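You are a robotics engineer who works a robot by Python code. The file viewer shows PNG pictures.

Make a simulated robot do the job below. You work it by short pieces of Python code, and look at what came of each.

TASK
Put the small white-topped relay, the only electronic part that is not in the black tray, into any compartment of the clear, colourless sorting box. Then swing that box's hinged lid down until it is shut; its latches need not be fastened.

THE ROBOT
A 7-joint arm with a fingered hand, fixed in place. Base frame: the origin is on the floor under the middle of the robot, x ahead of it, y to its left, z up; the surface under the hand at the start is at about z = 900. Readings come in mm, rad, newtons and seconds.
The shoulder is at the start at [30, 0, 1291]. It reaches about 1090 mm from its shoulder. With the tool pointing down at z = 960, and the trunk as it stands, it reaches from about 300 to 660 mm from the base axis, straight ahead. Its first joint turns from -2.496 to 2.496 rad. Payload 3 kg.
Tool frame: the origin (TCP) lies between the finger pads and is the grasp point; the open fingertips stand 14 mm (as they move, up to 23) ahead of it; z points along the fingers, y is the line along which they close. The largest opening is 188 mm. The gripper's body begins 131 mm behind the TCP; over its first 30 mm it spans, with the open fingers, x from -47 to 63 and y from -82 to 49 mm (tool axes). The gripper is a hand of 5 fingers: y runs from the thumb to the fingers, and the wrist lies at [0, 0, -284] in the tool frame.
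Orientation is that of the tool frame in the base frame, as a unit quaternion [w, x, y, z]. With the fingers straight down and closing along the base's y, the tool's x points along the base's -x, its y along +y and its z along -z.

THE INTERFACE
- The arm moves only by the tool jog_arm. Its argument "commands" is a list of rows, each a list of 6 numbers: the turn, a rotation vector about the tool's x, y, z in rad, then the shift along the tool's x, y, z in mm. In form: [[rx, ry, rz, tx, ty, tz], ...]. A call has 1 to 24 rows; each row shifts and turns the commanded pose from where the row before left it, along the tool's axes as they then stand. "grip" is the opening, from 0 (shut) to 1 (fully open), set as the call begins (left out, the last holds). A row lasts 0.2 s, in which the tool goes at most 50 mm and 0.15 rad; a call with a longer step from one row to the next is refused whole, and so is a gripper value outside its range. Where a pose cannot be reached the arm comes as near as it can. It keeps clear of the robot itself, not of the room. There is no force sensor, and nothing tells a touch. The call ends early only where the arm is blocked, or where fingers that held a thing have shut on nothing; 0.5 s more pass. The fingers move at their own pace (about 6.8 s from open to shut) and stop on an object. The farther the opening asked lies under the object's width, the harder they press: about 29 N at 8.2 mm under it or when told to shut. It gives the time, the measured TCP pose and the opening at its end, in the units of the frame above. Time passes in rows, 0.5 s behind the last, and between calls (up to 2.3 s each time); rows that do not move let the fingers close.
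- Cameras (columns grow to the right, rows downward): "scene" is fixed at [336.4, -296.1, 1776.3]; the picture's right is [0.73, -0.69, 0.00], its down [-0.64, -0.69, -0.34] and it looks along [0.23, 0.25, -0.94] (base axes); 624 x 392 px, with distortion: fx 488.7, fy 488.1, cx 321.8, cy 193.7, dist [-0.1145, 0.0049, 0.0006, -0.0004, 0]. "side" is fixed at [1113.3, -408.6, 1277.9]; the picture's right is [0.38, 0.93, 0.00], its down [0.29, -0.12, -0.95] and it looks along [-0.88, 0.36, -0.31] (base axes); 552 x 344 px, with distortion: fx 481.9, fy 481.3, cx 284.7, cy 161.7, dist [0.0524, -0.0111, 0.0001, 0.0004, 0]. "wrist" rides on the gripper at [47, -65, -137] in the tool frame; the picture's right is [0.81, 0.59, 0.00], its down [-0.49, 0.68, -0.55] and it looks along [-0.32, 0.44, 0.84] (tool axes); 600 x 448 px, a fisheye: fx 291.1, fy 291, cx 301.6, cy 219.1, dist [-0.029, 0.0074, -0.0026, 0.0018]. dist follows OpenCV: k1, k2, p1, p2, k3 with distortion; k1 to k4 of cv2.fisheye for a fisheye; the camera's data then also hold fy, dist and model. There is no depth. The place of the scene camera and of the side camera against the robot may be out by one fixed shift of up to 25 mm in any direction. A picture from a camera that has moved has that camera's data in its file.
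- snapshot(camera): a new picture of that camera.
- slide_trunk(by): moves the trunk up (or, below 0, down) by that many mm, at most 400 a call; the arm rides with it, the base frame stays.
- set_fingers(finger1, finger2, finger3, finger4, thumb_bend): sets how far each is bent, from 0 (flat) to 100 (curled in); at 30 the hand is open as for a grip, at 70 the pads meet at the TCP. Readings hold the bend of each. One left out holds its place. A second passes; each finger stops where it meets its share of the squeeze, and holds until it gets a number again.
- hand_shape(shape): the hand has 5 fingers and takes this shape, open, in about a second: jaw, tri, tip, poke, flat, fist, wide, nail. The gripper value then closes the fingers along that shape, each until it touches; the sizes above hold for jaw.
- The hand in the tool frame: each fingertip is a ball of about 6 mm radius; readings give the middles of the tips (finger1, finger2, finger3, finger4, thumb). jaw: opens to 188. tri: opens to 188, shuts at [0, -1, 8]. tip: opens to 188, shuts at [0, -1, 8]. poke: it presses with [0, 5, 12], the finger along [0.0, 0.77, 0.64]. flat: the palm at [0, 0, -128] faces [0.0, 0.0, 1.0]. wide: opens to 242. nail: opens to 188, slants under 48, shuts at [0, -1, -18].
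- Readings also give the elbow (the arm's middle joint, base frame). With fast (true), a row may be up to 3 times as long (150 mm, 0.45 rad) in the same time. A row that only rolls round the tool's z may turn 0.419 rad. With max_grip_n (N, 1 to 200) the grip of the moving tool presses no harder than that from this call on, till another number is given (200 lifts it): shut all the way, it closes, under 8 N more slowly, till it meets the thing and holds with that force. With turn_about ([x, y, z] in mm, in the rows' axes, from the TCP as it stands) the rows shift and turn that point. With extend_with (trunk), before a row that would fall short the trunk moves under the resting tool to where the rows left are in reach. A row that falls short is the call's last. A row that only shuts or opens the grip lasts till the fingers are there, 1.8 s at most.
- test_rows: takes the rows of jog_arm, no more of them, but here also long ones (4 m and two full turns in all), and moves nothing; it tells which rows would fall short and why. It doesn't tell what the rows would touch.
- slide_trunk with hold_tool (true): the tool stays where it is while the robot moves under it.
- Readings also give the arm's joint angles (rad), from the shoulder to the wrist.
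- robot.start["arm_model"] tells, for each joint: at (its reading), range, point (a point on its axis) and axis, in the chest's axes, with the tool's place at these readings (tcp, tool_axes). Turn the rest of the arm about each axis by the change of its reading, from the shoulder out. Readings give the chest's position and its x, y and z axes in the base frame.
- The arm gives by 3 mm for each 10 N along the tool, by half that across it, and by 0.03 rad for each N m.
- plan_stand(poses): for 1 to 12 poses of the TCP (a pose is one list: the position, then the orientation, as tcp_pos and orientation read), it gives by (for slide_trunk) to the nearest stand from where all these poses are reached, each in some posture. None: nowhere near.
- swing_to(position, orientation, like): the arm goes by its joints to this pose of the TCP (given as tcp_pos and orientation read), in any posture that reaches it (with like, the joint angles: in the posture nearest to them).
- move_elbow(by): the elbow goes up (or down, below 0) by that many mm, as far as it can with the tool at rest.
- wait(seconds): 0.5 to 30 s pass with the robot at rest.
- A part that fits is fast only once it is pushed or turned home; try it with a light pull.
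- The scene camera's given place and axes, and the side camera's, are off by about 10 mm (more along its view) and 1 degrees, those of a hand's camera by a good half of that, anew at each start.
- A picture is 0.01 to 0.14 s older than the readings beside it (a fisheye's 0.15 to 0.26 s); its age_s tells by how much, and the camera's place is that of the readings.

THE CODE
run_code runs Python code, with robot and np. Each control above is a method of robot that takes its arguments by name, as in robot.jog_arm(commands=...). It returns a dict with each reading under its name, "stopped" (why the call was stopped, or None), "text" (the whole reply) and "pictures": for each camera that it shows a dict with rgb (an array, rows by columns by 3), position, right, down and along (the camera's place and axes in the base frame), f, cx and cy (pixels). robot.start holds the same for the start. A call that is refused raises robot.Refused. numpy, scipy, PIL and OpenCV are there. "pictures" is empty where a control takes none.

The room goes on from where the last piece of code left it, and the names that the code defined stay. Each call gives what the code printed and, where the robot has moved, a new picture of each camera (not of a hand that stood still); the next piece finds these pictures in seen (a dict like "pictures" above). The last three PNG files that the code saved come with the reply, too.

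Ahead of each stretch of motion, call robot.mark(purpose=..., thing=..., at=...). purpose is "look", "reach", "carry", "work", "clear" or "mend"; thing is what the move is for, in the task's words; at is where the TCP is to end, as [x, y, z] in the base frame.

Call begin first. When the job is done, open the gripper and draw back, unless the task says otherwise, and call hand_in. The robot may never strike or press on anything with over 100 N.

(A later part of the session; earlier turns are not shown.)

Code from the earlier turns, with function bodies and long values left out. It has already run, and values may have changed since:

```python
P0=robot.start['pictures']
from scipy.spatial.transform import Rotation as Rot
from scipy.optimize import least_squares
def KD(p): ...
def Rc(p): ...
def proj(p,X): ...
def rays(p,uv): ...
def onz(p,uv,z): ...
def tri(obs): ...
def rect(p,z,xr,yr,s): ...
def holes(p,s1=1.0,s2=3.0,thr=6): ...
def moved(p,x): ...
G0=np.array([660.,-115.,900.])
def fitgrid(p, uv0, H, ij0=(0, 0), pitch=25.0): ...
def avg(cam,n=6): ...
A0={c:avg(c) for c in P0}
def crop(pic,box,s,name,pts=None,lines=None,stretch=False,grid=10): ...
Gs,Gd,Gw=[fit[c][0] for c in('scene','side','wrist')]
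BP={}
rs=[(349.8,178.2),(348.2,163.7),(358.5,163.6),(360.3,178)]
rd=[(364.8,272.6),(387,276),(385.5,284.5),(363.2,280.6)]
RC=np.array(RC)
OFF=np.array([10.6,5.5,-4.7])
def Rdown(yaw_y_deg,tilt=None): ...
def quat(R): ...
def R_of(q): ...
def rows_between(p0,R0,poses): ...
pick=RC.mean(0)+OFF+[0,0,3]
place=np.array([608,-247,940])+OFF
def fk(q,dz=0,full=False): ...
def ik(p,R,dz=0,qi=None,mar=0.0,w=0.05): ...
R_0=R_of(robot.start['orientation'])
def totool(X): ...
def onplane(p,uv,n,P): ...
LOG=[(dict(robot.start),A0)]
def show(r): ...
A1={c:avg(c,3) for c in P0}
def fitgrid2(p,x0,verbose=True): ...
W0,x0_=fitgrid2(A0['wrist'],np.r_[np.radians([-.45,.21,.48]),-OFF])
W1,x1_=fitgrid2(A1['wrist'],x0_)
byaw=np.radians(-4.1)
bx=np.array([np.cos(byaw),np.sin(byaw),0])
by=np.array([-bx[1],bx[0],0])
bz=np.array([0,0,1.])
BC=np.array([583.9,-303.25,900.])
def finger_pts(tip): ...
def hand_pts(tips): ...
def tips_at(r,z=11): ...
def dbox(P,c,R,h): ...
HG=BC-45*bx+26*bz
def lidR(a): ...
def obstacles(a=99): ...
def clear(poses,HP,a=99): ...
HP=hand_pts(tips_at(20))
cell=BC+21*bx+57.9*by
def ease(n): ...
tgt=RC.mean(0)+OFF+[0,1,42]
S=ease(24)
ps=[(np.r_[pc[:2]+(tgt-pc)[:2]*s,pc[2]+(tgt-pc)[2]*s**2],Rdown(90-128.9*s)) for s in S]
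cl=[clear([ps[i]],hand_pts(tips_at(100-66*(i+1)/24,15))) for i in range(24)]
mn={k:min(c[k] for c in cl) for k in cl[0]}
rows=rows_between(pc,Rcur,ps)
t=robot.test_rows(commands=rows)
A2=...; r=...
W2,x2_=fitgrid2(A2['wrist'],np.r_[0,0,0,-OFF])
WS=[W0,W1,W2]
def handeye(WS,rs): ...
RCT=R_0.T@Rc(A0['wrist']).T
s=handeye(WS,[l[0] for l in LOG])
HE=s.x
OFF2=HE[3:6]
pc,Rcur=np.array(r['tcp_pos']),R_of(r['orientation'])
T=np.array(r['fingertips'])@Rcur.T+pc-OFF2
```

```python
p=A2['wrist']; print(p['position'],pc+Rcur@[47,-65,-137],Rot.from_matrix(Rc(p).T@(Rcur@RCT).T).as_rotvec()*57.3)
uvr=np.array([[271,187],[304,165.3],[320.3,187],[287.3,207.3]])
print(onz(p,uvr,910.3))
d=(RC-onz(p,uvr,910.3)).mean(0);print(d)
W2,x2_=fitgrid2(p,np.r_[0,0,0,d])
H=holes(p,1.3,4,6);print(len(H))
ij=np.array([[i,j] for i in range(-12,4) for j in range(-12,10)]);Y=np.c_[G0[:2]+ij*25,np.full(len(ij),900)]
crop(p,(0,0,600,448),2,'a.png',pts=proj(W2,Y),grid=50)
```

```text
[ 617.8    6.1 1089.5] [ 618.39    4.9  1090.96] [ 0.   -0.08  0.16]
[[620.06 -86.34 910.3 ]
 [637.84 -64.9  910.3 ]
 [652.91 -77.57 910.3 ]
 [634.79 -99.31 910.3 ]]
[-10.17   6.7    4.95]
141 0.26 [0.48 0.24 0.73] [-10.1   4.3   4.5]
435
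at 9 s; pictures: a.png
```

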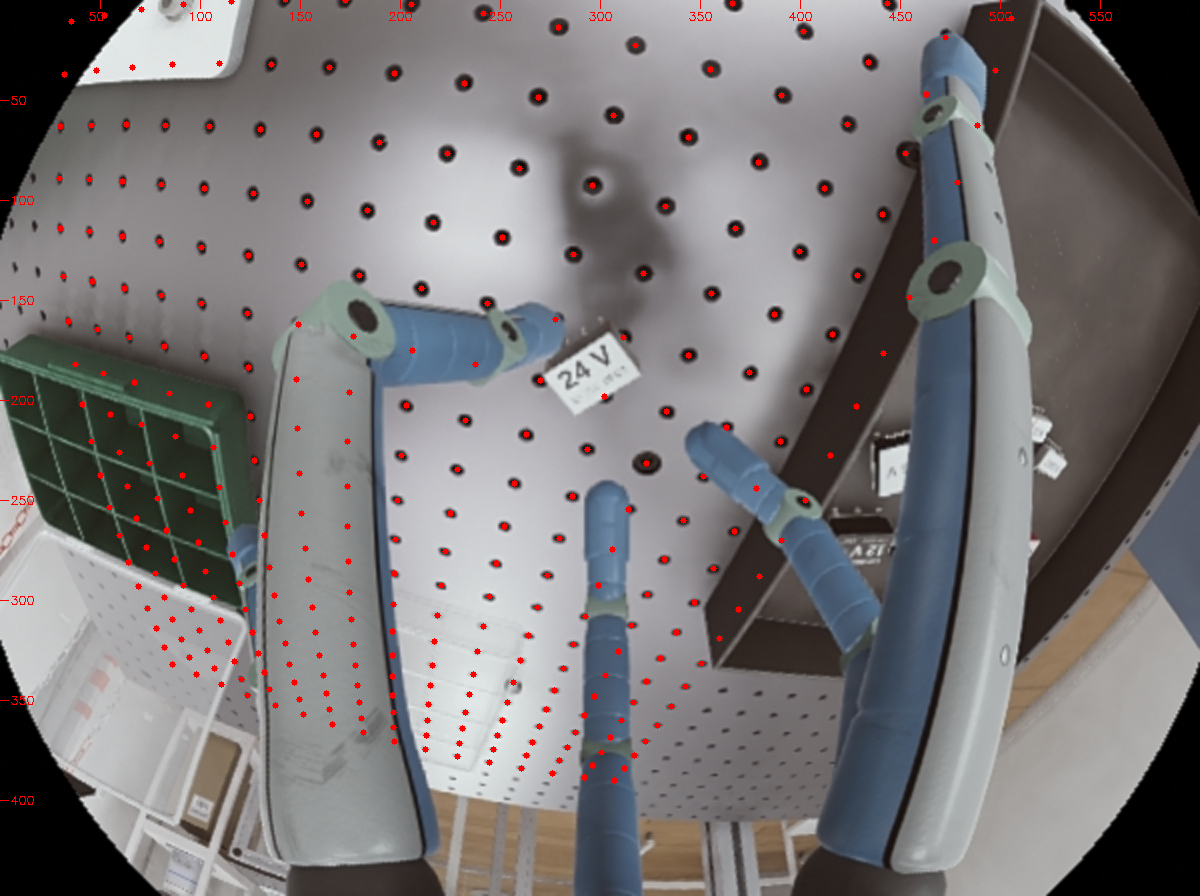

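```python
WS=[W0,W1,W2]
s=handeye(WS,[l[0] for l in LOG]);print(s.x[:6],np.degrees(s.x[6:]),s.fun)
HE=s.x
def g2b(X): return (np.array(X)-G0)@Rot.from_rotvec([0,0,HE[9]]).as_matrix().T+G0+HE[3:6]
def b2g(X): return (np.array(X)-G0-HE[3:6])@Rot.from_rotvec([0,0,HE[9]]).as_matrix()+G0
def tool_from_W(W):
    R=Rc(W).T@(Rot.from_rotvec(HE[6:9]).as_matrix()@RCT).T; return W['position']-R@HE[:3],R
T=b2g(np.array(r['fingertips'])@Rcur.T+pc)
print(T,RC.mean(0),b2g(pc),tool_from_W(W2))
print([tri([(Gs,a),(Gd,b),(W2,c)]) for a,b,c in zip(rs,rd,uvr)])
crop(A2['side'],(330,200,440,300),10,'a.png',pts=proj(Gd,T))
crop(A2['scene'],(305,130,410,245),9,'b.png',pts=proj(Gs,T))
crop(A2['wrist'],(230,130,400,280),6,'c.png',pts=proj(W2,np.r_[T,RC]))
```

```text
[  45.22  -66.66 -136.99    1.98   -8.23   -3.46] [ 0.46  0.22  2.19 -2.81] [ 0.66  0.25 -0.73 -0.15  0.04  0.77 -0.76 -0.22  0.19  0.36  0.42  0.8   0.1  -0.03  0.54 -0.23  0.46 -1.56 -0.59 -0.55  0.  ]
[[ 676.63   63.    967.54]
 [ 664.9   -65.6   949.9 ]
 [ 643.78  -94.89  949.66]
 [ 523.67 -144.15  967.53]
 [ 607.89  -46.6   949.44]] [626.23 -75.33 915.25] [634.05 -65.28 957.16] (array([634.51, -65.03, 956.77]), array([[ 0.59,  0.81, -0.  ],
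       [ 0.81, -0.59,  0.  ],
       [-0.  , -0.  , -1.  ]]))
[(array([609.81, -80.41, 915.39]), [array([0., 0.]), array([0.5, 0.3]), array([-1. ,  0.6])]), (array([627.81, -57.84, 916.16]), [array([0.1, 0.2]), array([ 0.1, -0.2]), array([ 0.3, -0.2])]), (array([642.97, -70.47, 914.99]), [array([ 0.1, -0. ]), array([-0.2, -0.1]), array([ 0.2, -0.5])]), (array([624.95, -92.94, 914.78]), [array([-0.1, -0.3]), array([-0.2,  0.2]), array([-0.4,  0.1])])]
at 9 s; pictures: a.png, b.png, c.png
```

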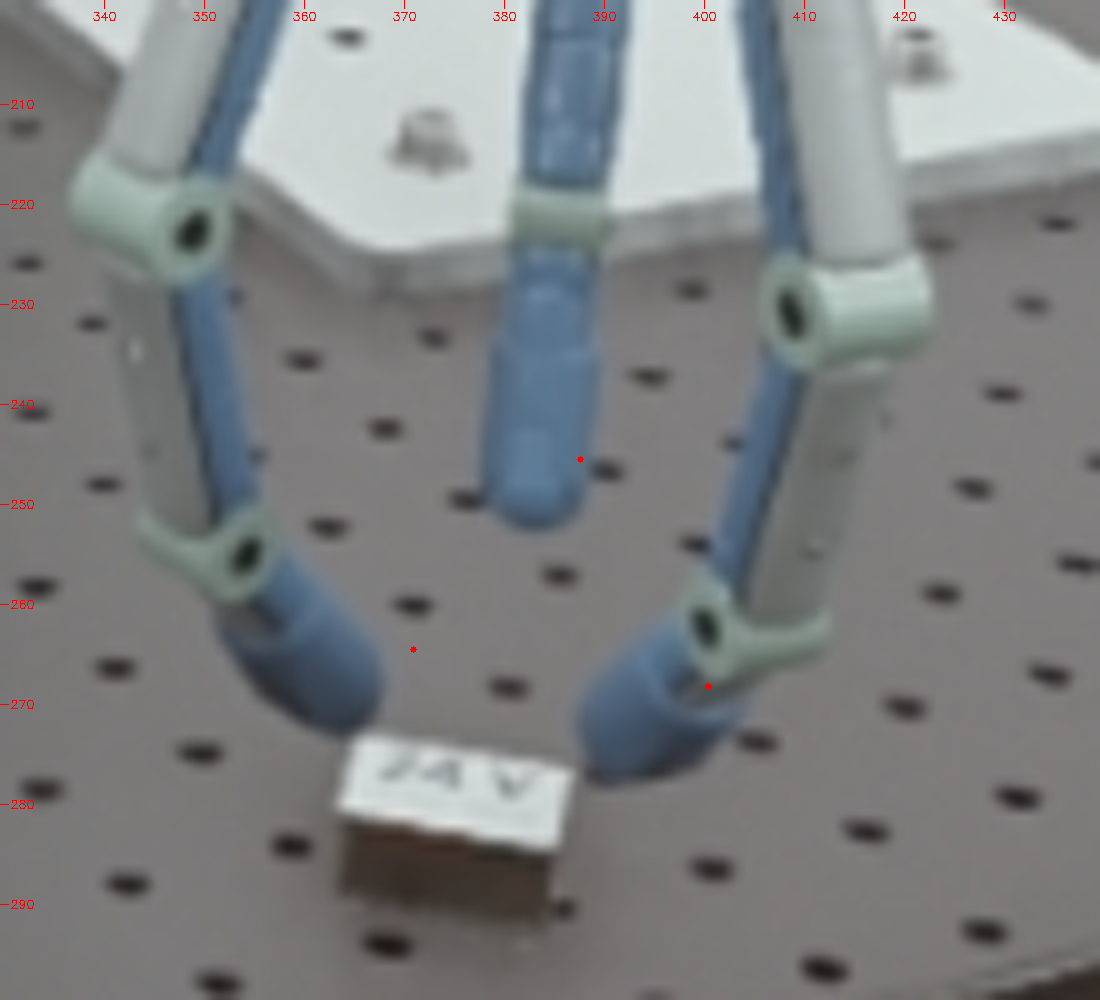

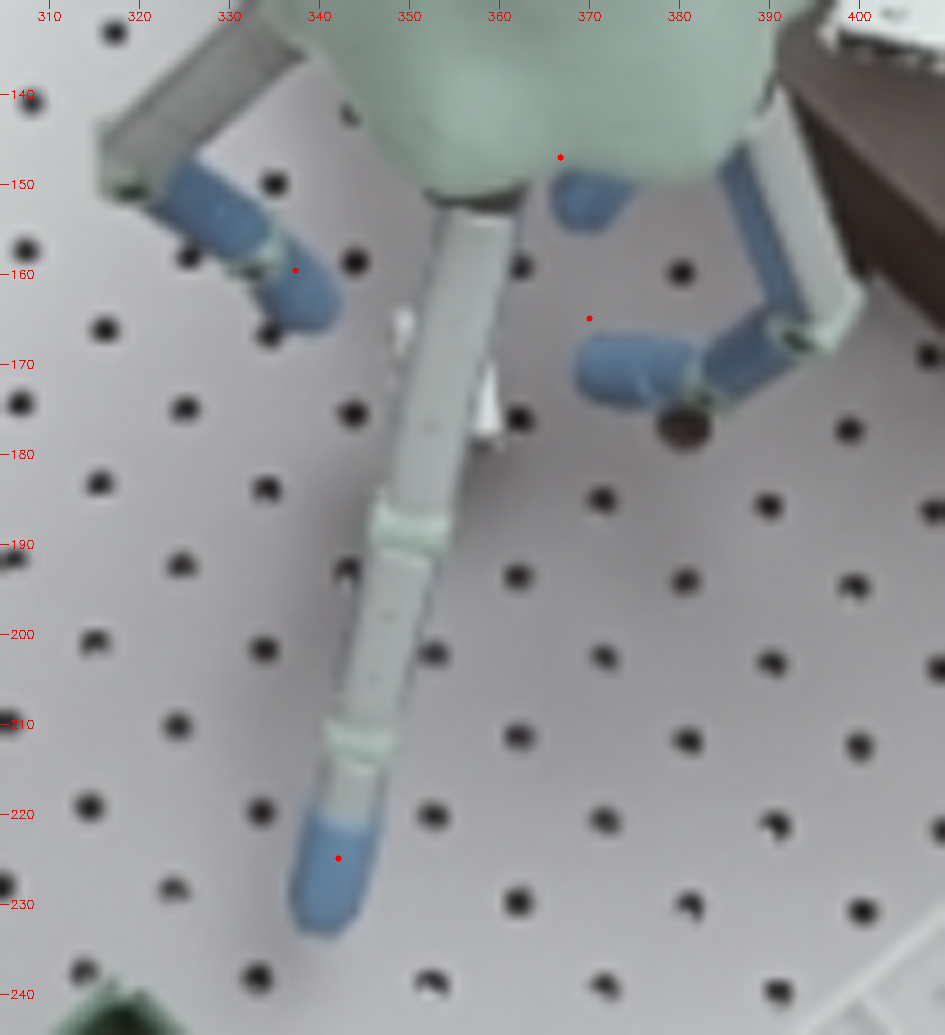

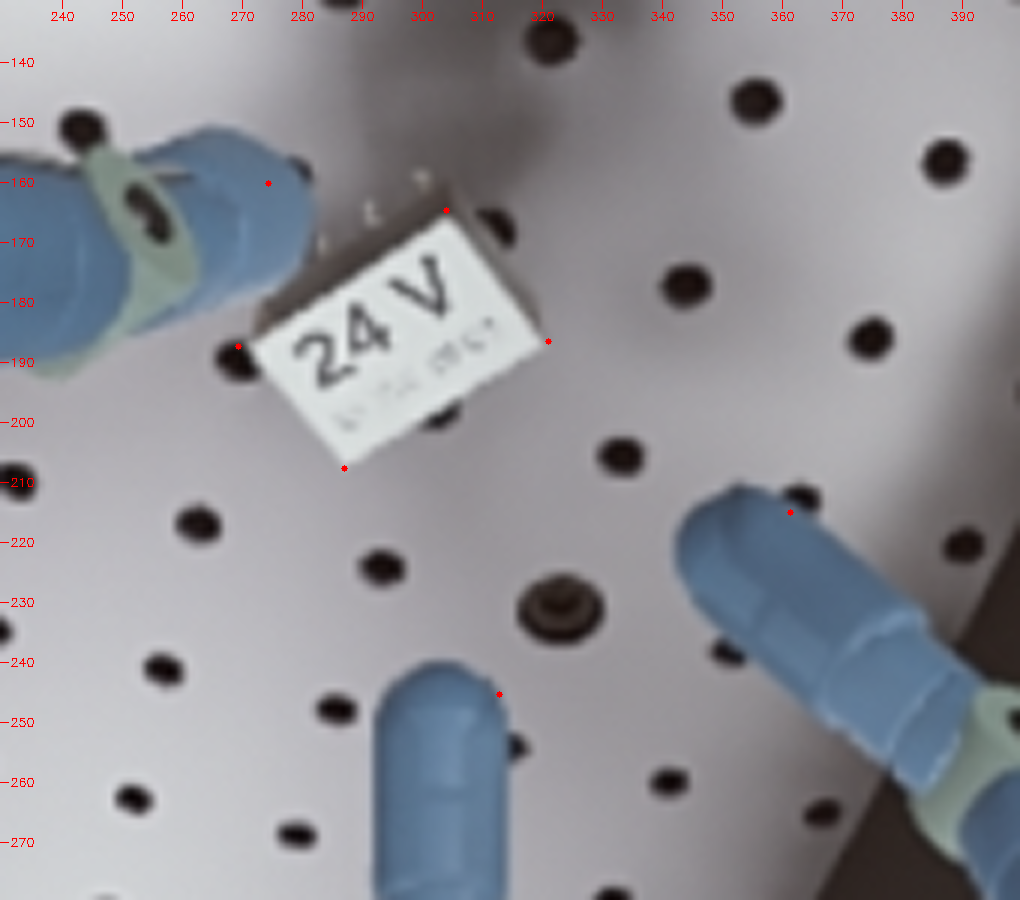

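```python
obs=[(2,4,Gd,[383,247.7]),(2,2,Gd,[363.3,268.3]),(2,1,Gd,[392,273.2]),
(2,4,Gs,[339,163]),(2,2,Gs,[371.7,170.3]),(2,1,Gs,[369.2,152]),(2,3,Gs,[340.3,230]),
(2,4,W2,[270,163]),(2,2,W2,[303,249.5]),(2,1,W2,[352.5,221]),
(0,4,Gd,[375,42]),(0,3,Gd,[450.3,45]),(0,2,Gd,[491.5,41]),(0,1,Gd,[443,36.7]),
(0,4,Gs,[188.5,135]),(0,3,Gs,[212.5,58.5]),(0,2,Gs,[144.5,26.5]),(0,0,Gs,[98.5,146]),
(0,4,W0,[189.5,68]),(0,0,W0,[419,71]),(0,2,W0,[302,316]),(0,1,W0,[438.5,246.5])]
for k in (1,2,4): print(k,tri([(c,uv) for t,i,c,uv in obs if t==2 and i==k]))
def toolW(W,x=None):
    x=HE if x is None else x
    R=Rc(W).T@(Rot.from_rotvec(x[3:6]).as_matrix()@RCT).T; return W['position']-R@x[:3],R
def f(x):
    o=[]
    for t,i,c,uv in obs:
        p,R=toolW(WS[t],x); X=p+R@np.array(LOG[t][0]['fingertips'][i])
        o+=list((proj(c,X)[0]-uv)*np.linalg.norm(X-c['position'])/c['f'])
    for t in range(3):
        p,R=toolW(WS[t],x); o+=list(Rot.from_matrix(R@R_of(LOG[t][0]['orientation']).T).as_rotvec()/[.005,.005,.02])
    return np.array(o)
s=least_squares(f,[47,-65,-137,0,0,0]);HE=s.x;print(HE[:3],np.degrees(HE[3:]),s.fun)
for t in range(3):
    p,R=toolW(WS[t]);print(p,np.array(LOG[t][0]['tcp_pos'])-p,np.degrees(Rot.from_matrix(R@R_of(LOG[t][0]['orientation']).T).as_rotvec()))
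print((RC-p)@R,((RC-p)@R).mean(0))
```

```text
1 (array([663.2 , -74.87, 943.84]), [array([0.8, 0. ]), array([0.1, 0.2]), array([-0.8,  0.4])])
2 (array([ 640.3 , -103.52,  944.43]), [array([-0.1, -0.2]), array([0. , 0.1]), array([ 0.6, -0.3])])
4 (array([606.07, -51.72, 945.36]), [array([0.4, 0.4]), array([-0.5, -0.1]), array([-0.5,  2.1])])
[  49.52  -70.   -141.23] [ 0.62  0.28 -0.51] [-0.17  0.95  0.8  -1.82  1.47 -2.56 -0.81  0.62 -1.48 -0.61 -1.39 -0.21 -0.28 -1.95 -0.73  1.42  0.01 -0.88 -1.09 -0.05  1.83  0.86  0.03  0.49 -1.31  0.97
  0.72  0.41 -1.75 -2.03 -1.8  -0.47 -0.03  0.5  -0.5  -1.88  0.86  1.87 -1.04  1.29 -1.05 -2.52 -0.73 -0.54  0.65 -0.24 -0.02  0.35 -0.47 -0.03 -0.42 -0.54
  0.33]
[ 408.19  141.38 1210.62] [ 7.41  2.72 -0.02] [ 0.19 -0.07 -0.03]
[ 408.44  141.5  1060.64] [6.26 2.6  0.66] [ 0.1  -0.13 -0.03]
[631.02 -72.05 952.78] [ 7.48 -0.25  0.92] [-0.12 -0.16  0.38]
[[-19.99 -11.71  37.52]
 [  9.07 -11.59  36.99]
 [  9.02   8.45  37.8 ]
 [-20.06   8.39  37.87]] [-5.49 -1.61 37.54]
at 9 s; pictures: none, as the robot has not moved
```

```python
def look(r,n=2):
    A={c:avg(c,n) for c in P0}; LOG.append((r,A))
    p=A['wrist']; R=R_of(r['orientation']); t=np.array(r['tcp_pos'])-DOFF
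    Rcam=R@Rot.from_rotvec(HE[3:6]).as_matrix()@RCT
    x=np.r_[Rot.from_matrix(Rcam@Rc(p)).as_rotvec(),t+R@HE[:3]-p['position']]
    W,_=fitgrid2(p,x); pg,Rg=toolW(W)
    print('tool in grid',pg,'reading-grid',np.array(r['tcp_pos'])-pg,'yaw',np.degrees(np.arctan2(Rg[1,1],Rg[0,1])).round(2),'z',Rg[:,2].round(3))
    return A,W,pg,Rg
DOFF=np.array([7.5,0,0.7])
robot.mark(purpose='reach',thing='small white-topped relay',at=[635,-77,919])
d=np.array([-5.5,0.0,34.0]); S=np.r_[0,ease(6)]; Sx=np.r_[0,ease(4),1,1]
rows=[[0,0,0,d[0]*(Sx[i+1]-Sx[i]),d[1]*(Sx[i+1]-Sx[i]),d[2]*(S[i+1]-S[i])] for i in range(6)]
r=robot.jog_arm(commands=rows,grip=0.2); show(r)
A3,W3,pg,Rg=look(r)
print((RC-pg)@Rg,((RC-pg)@Rg).mean(0))
T=np.array(r['fingertips'])@Rg.T+pg; print(T)
crop(A3['side'],(330,220,440,320),8,'a.png',pts=proj(Gd,T))
crop(A3['wrist'],(230,130,400,280),6,'c.png',pts=proj(W3,np.r_[T,RC]))
```

```text
{'stopped': None, 'time': 10.0, 'tcp_pos': [634.5, -73.8, 918.9], 'orientation': [-0.002, 0.902, 0.431, -0.002], 'finger_gap': 38.1, 'shape': 'tip', 'bend': [0.0, 62.0, 62.0, 0.0, 62.0], 'fingertips': [[136.9, -44.2, -17.5], [13.9, 19.9, 7.0], [-14.0, 20.1, 7.0], [-136.4, -43.7, -16.1], [0.1, -24.7, 7.2]], 'joint angles': [0.038, 0.456, 0.059, 0.138, -0.026, 0.408, 0.532], 'elbow': [459.6, -47.7, 1340.1], "joints allow a turn about the tool's z of": [2.618, -3.665], 'trunk travel left (down, up)': [-250.0, 240.0], 'chest position': [-0.5, -0.8, 1224.9]}
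88 0.26 [0.5  0.16 0.33] [-10.1   4.3   6.7]
tool in grid [626.88 -76.01 921.47] reading-grid [ 7.62  2.21 -2.57] yaw -38.92 z [-0. -0. -1.]
[[-14.4  -10.96   6.21]
 [ 14.66 -10.95   5.66]
 [ 14.68   9.09   6.47]
 [-14.39   9.14   6.55]] [ 0.14 -0.92  6.22]
[[ 678.54   58.27  938.76]
 [ 651.07  -77.7   914.39]
 [ 633.7   -99.54  914.45]
 [ 507.24 -154.68  937.95]
 [ 607.7   -60.42  914.32]]
at 10 s; pictures: scene, wrist, side, a.png, c.png
```

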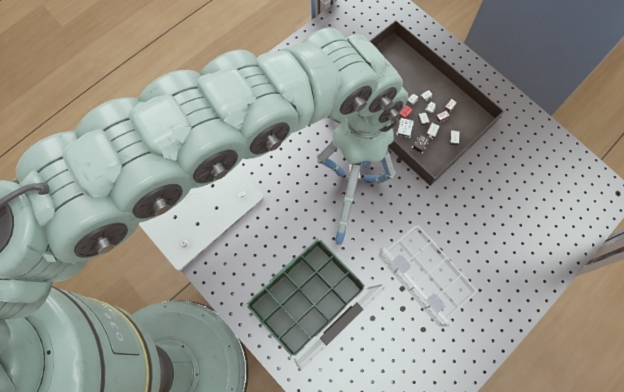

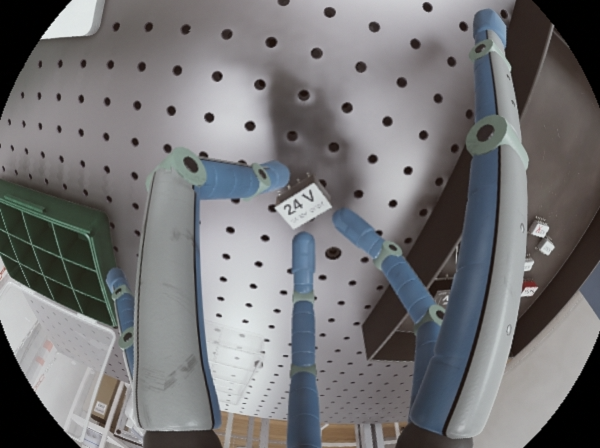

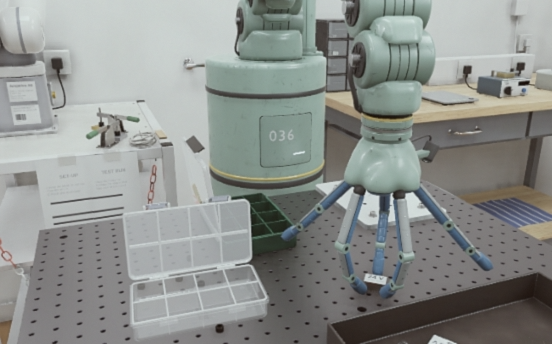

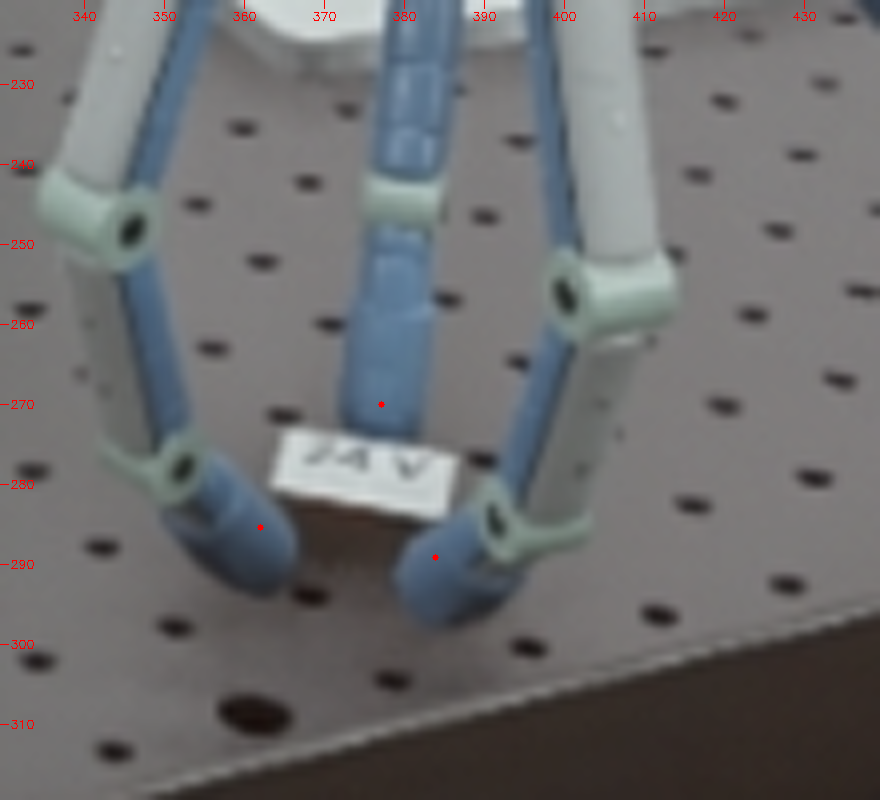

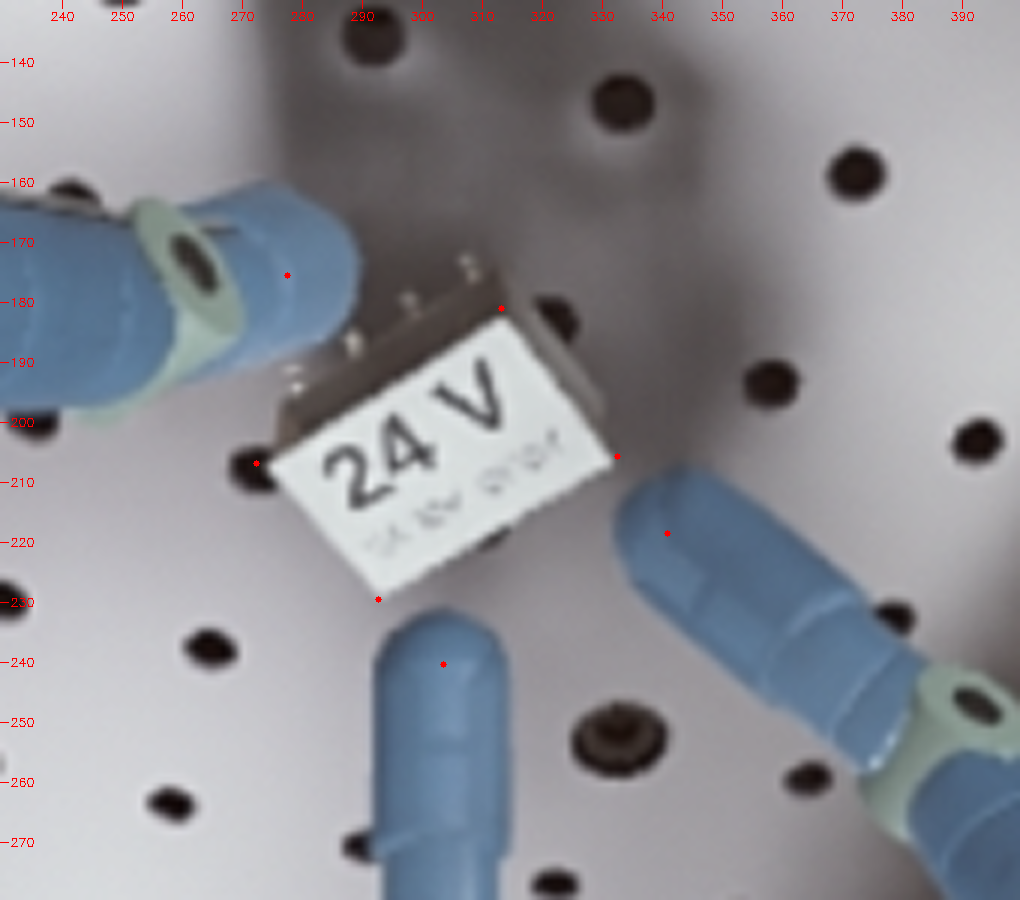

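```python
A3,W3,pg,Rg=look(r)
print(A3['wrist']['age_s'],A3['side']['age_s'],A3['wrist']['position'])
print((RC-pg)@Rg,((RC-pg)@Rg).mean(0))
T=np.array(r['fingertips'])@Rg.T+pg; print(T)
crop(A3['side'],(330,220,440,320),8,'a.png',pts=proj(Gd,T))
crop(A3['scene'],(305,140,410,255),8,'b.png',pts=proj(Gs,T))
crop(A3['wrist'],(230,130,400,280),6,'c.png',pts=proj(W3,np.r_[T,RC]))
```

```text
89 0.27 [0.51 0.16 0.33] [-10.    4.2   6.7]
tool in grid [626.88 -76.04 921.46] reading-grid [ 7.62  2.24 -2.56] yaw -38.92 z [-0. -0. -1.]
0.258 0.053 [ 614.     2.3 1056. ]
[[-14.39 -10.98   6.2 ]
 [ 14.67 -10.97   5.66]
 [ 14.7    9.07   6.46]
 [-14.38   9.13   6.54]] [ 0.15 -0.94  6.22]
[[ 678.55   58.25  938.76]
 [ 651.08  -77.73  914.39]
 [ 633.7   -99.56  914.45]
 [ 507.24 -154.7   937.94]
 [ 607.71  -60.44  914.31]]
at 10 s; pictures: a.png, b.png, c.png
```

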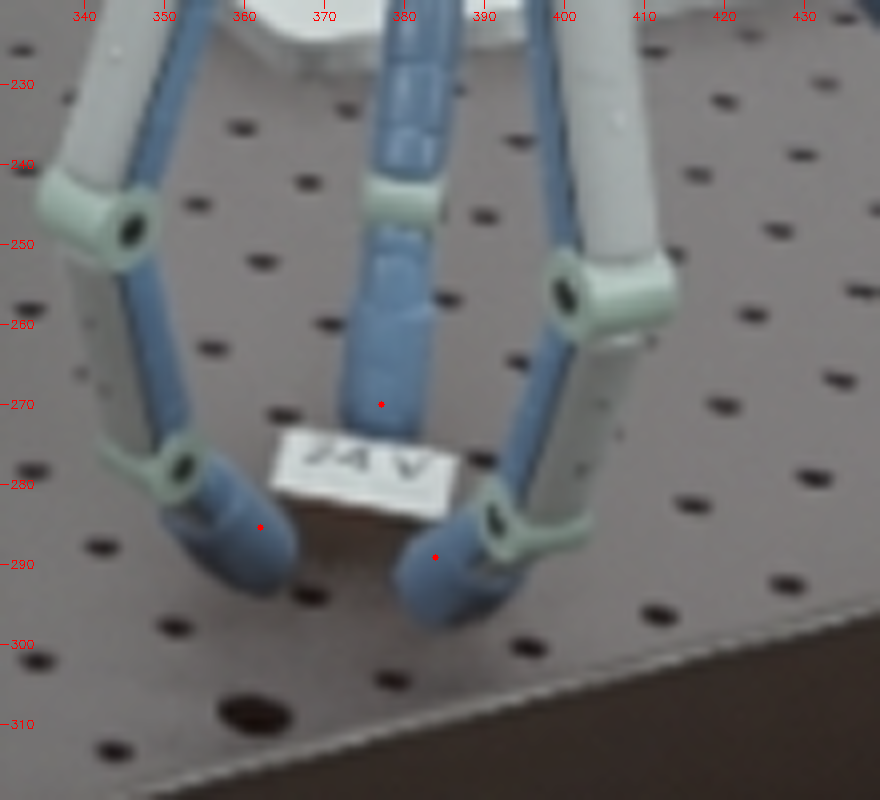

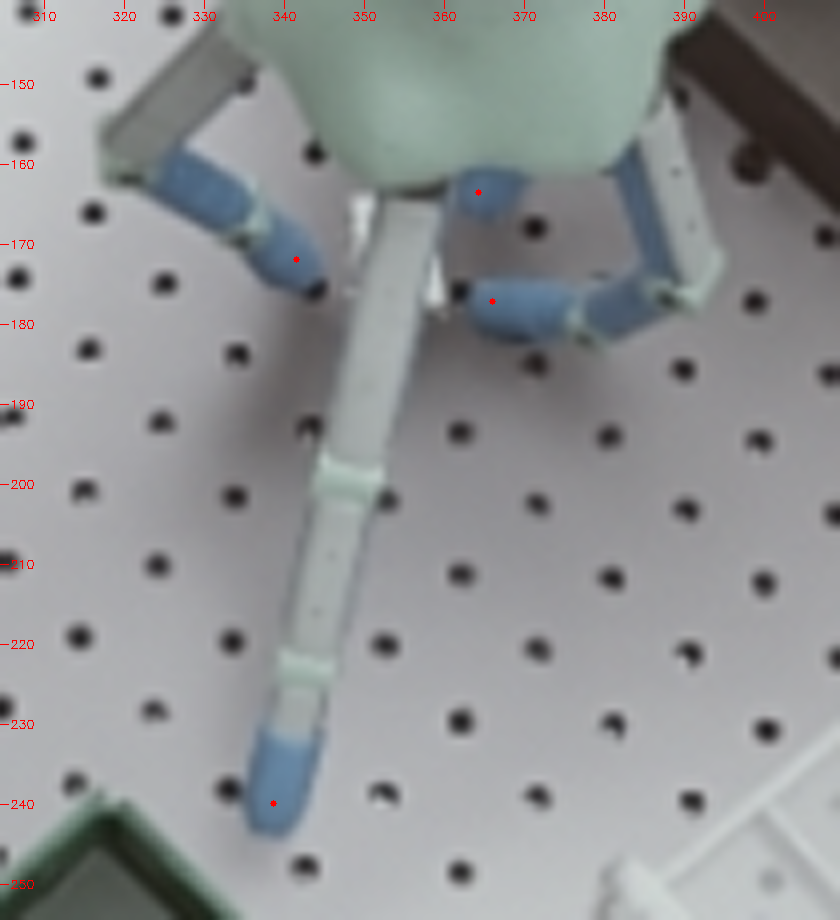

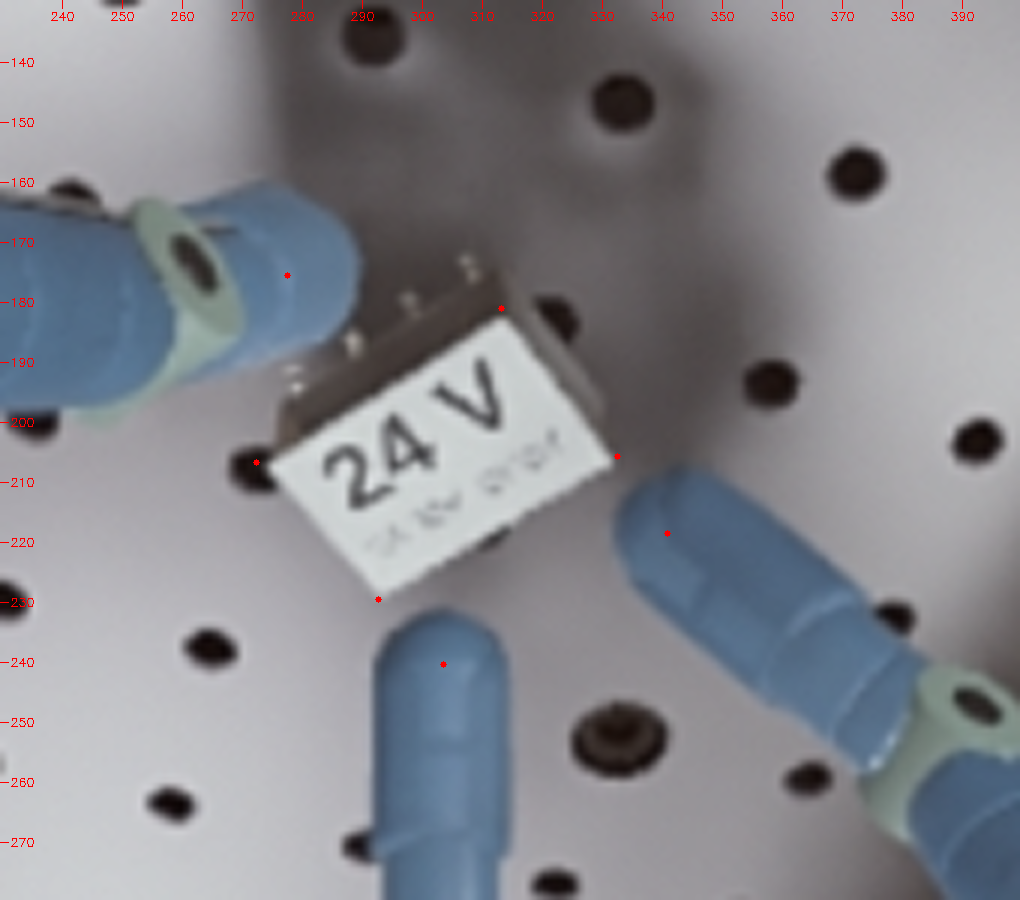

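```python
r=robot.jog_arm(commands=[[0]*6],grip=0.0,max_grip_n=10); show(r)
A4,W4,pg,Rg=look(r)
print((RC-pg)@Rg,((RC-pg)@Rg).mean(0))
T=np.array(r['fingertips'])@Rg.T+pg; print(T)
crop(A4['side'],(330,220,440,320),8,'a.png',pts=proj(Gd,np.r_[T,RC]))
crop(A4['wrist'],(230,130,400,280),6,'c.png',pts=proj(W4,np.r_[T,RC]))
```

```text
{'stopped': None, 'time': 11.7, 'tcp_pos': [634.1, -73.8, 919.0], 'orientation': [-0.001, 0.902, 0.431, -0.003], 'finger_gap': 17.7, 'shape': 'tip', 'bend': [13.0, 67.0, 67.0, 14.0, 66.0], 'fingertips': [[118.3, -38.2, -0.8], [8.2, 11.8, 7.5], [-7.9, 11.0, 6.8], [-116.6, -37.6, -1.0], [0.1, -15.8, 7.5]], 'joint angles': [0.038, 0.456, 0.059, 0.138, -0.026, 0.407, 0.532], 'elbow': [458.0, -47.7, 1340.5], "joints allow a turn about the tool's z of": [2.618, -3.665], 'trunk travel left (down, up)': [-250.0, 240.0], 'chest position': [-0.6, -0.8, 1224.9]}
85 0.31 [0.51 0.19 0.3 ] [-9.4  4.2  3.7]
tool in grid [627.15 -76.07 918.58] reading-grid [6.95 2.27 0.42] yaw -38.94 z [-0. -0. -1.]
[[-14.54 -11.21   3.33]
 [ 14.52 -11.21   2.77]
 [ 14.55   8.83   3.57]
 [-14.53   8.9    3.67]] [-0.   -1.17  3.34]
[[ 671.8    39.96  919.16]
 [ 641.46  -77.11  911.03]
 [ 630.72  -89.13  911.77]
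 [ 524.62 -143.12  919.97]
 [ 614.9   -66.06  911.12]]
at 12 s; pictures: scene, wrist, side, a.png, c.png
```

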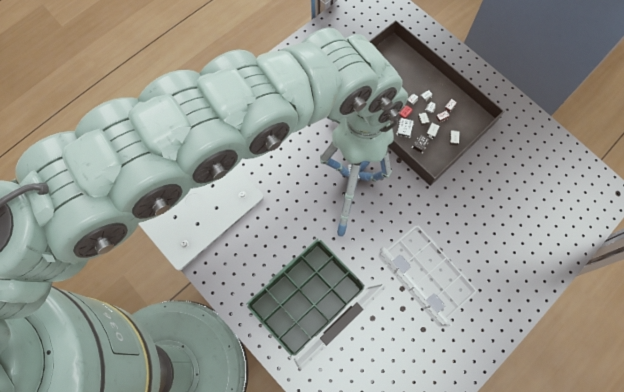

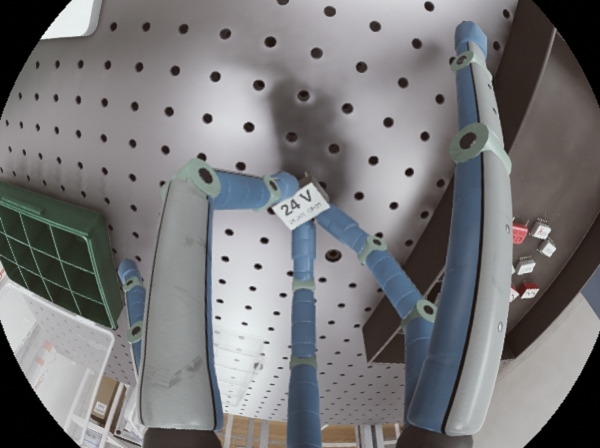

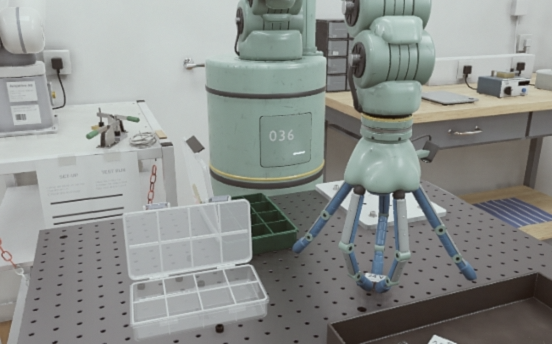

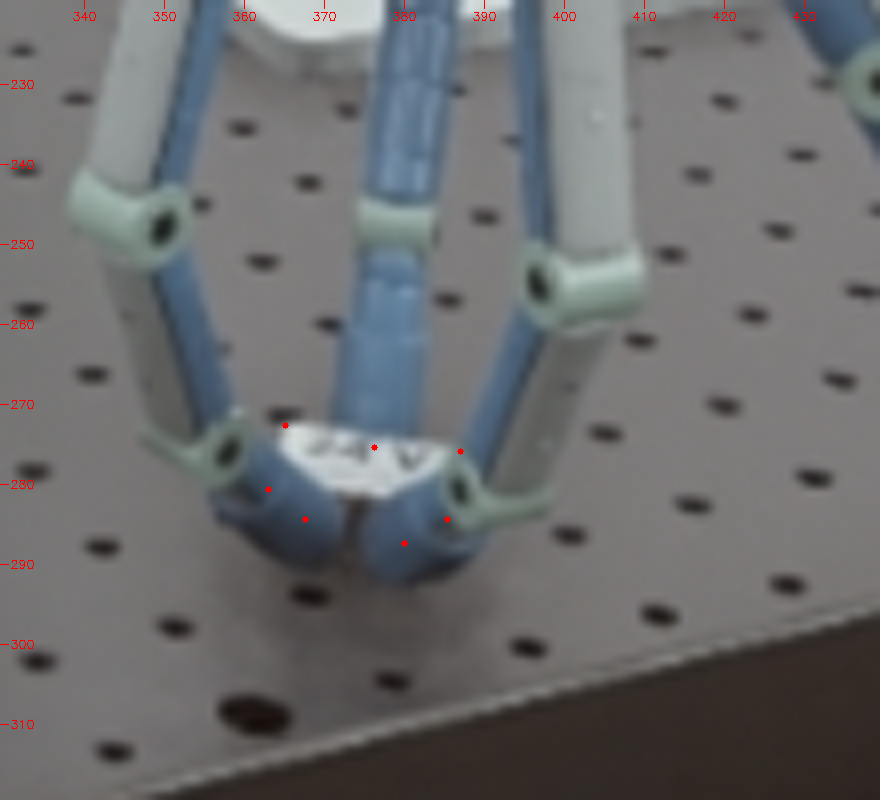

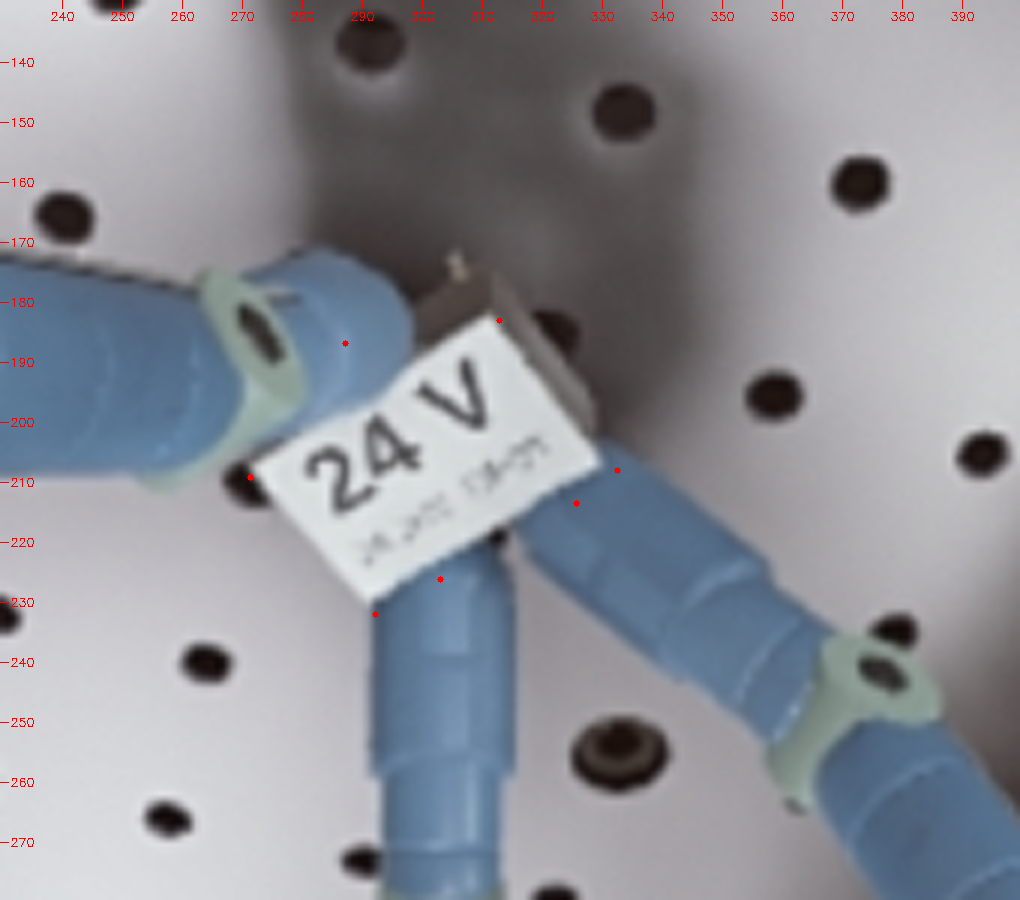

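```python
def sm(t,a,b): u=np.clip((t-a)/(b-a),0,1); return u*u*(3-2*u)
DOFF=np.array([7,1.5,0.5])
tg=cell+4.3*bx+[0,0,54]
N=18; ts=np.arange(1,N+1)/N
ps=[]
for t in ts:
    p=np.array([pg[0]+(tg[0]-pg[0])*sm(t,.6,1),pg[1]+(tg[1]-pg[1])*sm(t,.2,1),pg[2]+(962-pg[2])*sm(t,0,.45)+(tg[2]-962)*sm(t,.7,1)])
    ps.append((p,Rdown(-38.94+(38.94-4.1)*sm(t,.1,.55))))
c1=clear(ps,hand_pts(r['fingertips']));c2=clear(ps,hand_pts(tips_at(16,7.5)));print(c1,c2)
rows=rows_between(pg,Rdown(-38.94),ps)+[[0]*6]
t=robot.test_rows(commands=rows);print(t['text'])
if t['text'].startswith('every') and min(*c1.values(),*c2.values())>2:
    robot.mark(purpose='carry',thing='small white-topped relay',at=[float(v) for v in (tg+DOFF+[0,0,-15]).round()])
    r=robot.jog_arm(commands=rows); show(r)
    A5,W5,pg,Rg=look(r); print(tg)
    def boxlines(z=925.4):
        L=[[BC+a*bx-77.2*by,BC+a*bx+77.2*by] for a in(-42,0,42)]+[[BC-42*bx+b*by,BC+42*bx+b*by] for b in(-77.2,-38.6,0,38.6,77.2)]
        return [np.linspace(l[0],l[1],12)+[0,0,z-900] for l in L]
    T=np.array(r['fingertips'])@Rg.T+pg
    crop(A5['side'],(170,180,320,340),6,'a.png',pts=proj(Gd,T))
    crop(A5['wrist'],(200,110,400,310),5,'c.png',pts=proj(W5,T),lines=[proj(W5,l) for l in boxlines()])
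```

```text
{'lid': np.float64(7.0), 'latch1': np.float64(-9.0), 'latch2': np.float64(19.3), 'greenlid': np.float64(51.0), 'green': np.float64(19.0), 'tray': np.float64(44.8)} {'lid': np.float64(-5.7), 'latch1': np.float64(-9.0), 'latch2': np.float64(11.3), 'greenlid': np.float64(47.1), 'green': np.float64(4.4), 'tray': np.float64(37.7)}
every row is in reach
fingertips at the last pose, as now bent (base frame): [[590.0, -125.0, 955.0], [632.0, -238.0, 947.0], [630.0, -254.0, 947.0], [574.0, -359.0, 955.0], [604.0, -244.0, 946.0]]
at 12 s; pictures: scene, wrist, side
```

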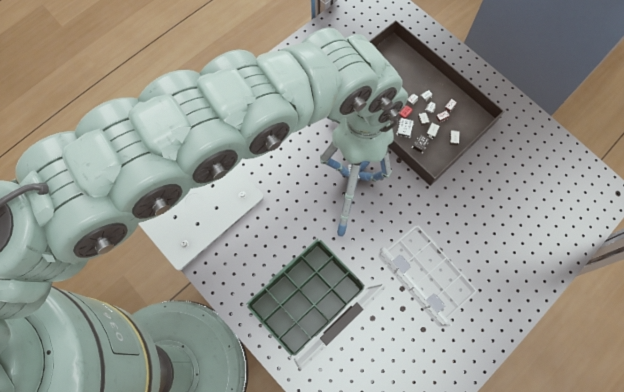

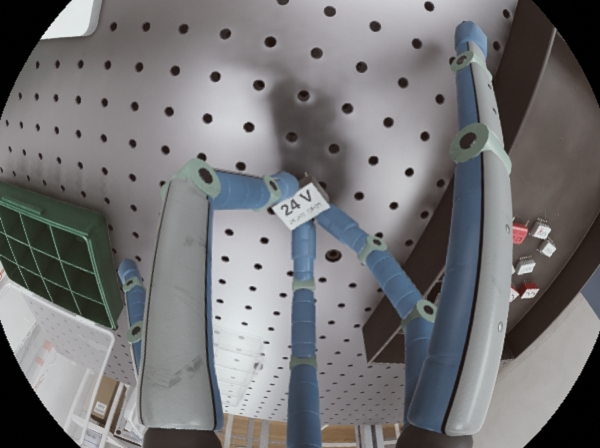

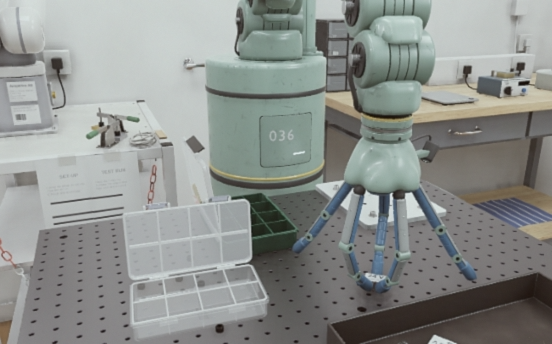

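```python
OFF=np.zeros(3)
c1=clear(ps,hand_pts(r['fingertips']));c2=clear(ps,hand_pts(tips_at(16,7.5)));print(c1,c2)
def boxlines(z=925.4):
    L=[[BC+a*bx-77.2*by,BC+a*bx+77.2*by] for a in(-42,0,42)]+[[BC-42*bx+b*by,BC+42*bx+b*by] for b in(-77.2,-38.6,0,38.6,77.2)]
    return [np.linspace(l[0],l[1],12)+[0,0,z-900] for l in L]
if min(*c1.values(),*c2.values())>2:
    robot.mark(purpose='carry',thing='small white-topped relay',at=[float(v) for v in (tg+DOFF+[0,0,-15]).round()])
    r=robot.jog_arm(commands=rows); show(r)
    A5,W5,pg,Rg=look(r); print(tg)
    T=np.array(r['fingertips'])@Rg.T+pg
    crop(A5['side'],(170,180,320,340),6,'a.png',pts=proj(Gd,T))
    crop(A5['wrist'],(200,110,400,310),5,'c.png',pts=proj(W5,T),lines=[proj(W5,l) for l in boxlines()])
```

```text
{'lid': np.float64(17.7), 'latch1': np.float64(1.3), 'latch2': np.float64(30.2), 'greenlid': np.float64(61.7), 'green': np.float64(29.6), 'tray': np.float64(33.5)} {'lid': np.float64(3.6), 'latch1': np.float64(1.0), 'latch2': np.float64(21.5), 'greenlid': np.float64(58.6), 'green': np.float64(11.2), 'tray': np.float64(27.1)}
at 12 s; pictures: none, as the robot has not moved
```

```python
for n,c,uv,a,off in (('f3 pip',Gd,[349.8,247.8],126,-8.5),('f2 pip',Gd,[396.6,255],54,8.5),('f3 dip',Gd,[358,276],126,-7),('f2 dip',Gd,[387,280.3],54,7),('th pip',W4,[206,178],270,8.5),('th dip',W4,[273,185.3],270,7)):
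    t=np.array([-np.sin(np.radians(a)),np.cos(np.radians(a)),0]);u=np.array([t[1],-t[0],0]); N=Rg@t
    v=(onplane(c,uv,N,pg+off*N)-pg)@Rg; print(n,v@u,v[2])
print(finger_pts(r['fingertips'][4])[[9,19,29]])
HP=hand_pts(r['fingertips'])@Rg.T+pg
crop(A4['side'],(285,130,485,300),5,'a.png',pts=proj(Gd,HP[9::10]))
crop(A4['scene'],(305,140,410,255),8,'b.png',pts=proj(Gs,HP[9::10]))
def edges(c,R,h):
    import itertools
    V=[np.array(v) for v in itertools.product((-1,1),repeat=3)]
    return [np.array([c+R@(a*h),c+R@(b*h)]) for i,a in enumerate(V) for b in V[i+1:] if (a!=b).sum()==1]
E=[e for k,o in obstacles().items() for e in edges(*o)]
crop(A4['scene'],(350,215,485,335),8,'c.png',lines=[proj(Gs,e) for e in E],stretch=(110,235))
```

```text
f3 pip 58.67788278162365 -65.01928757135413
f2 pip 58.094501822863066 -64.65004616759333
f3 dip 40.14069180710747 -18.950526571619722
f2 dip 39.7410346610525 -19.581249806735237
th pip 59.541393788193254 -68.69435255822385
th dip 32.534641870466395 -26.98985042531052
[[  0.36 -56.82 -60.79]
 [  0.26 -40.8  -15.55]
 [  0.1  -15.8    7.5 ]]
at 12 s; pictures: a.png, b.png, c.png
```

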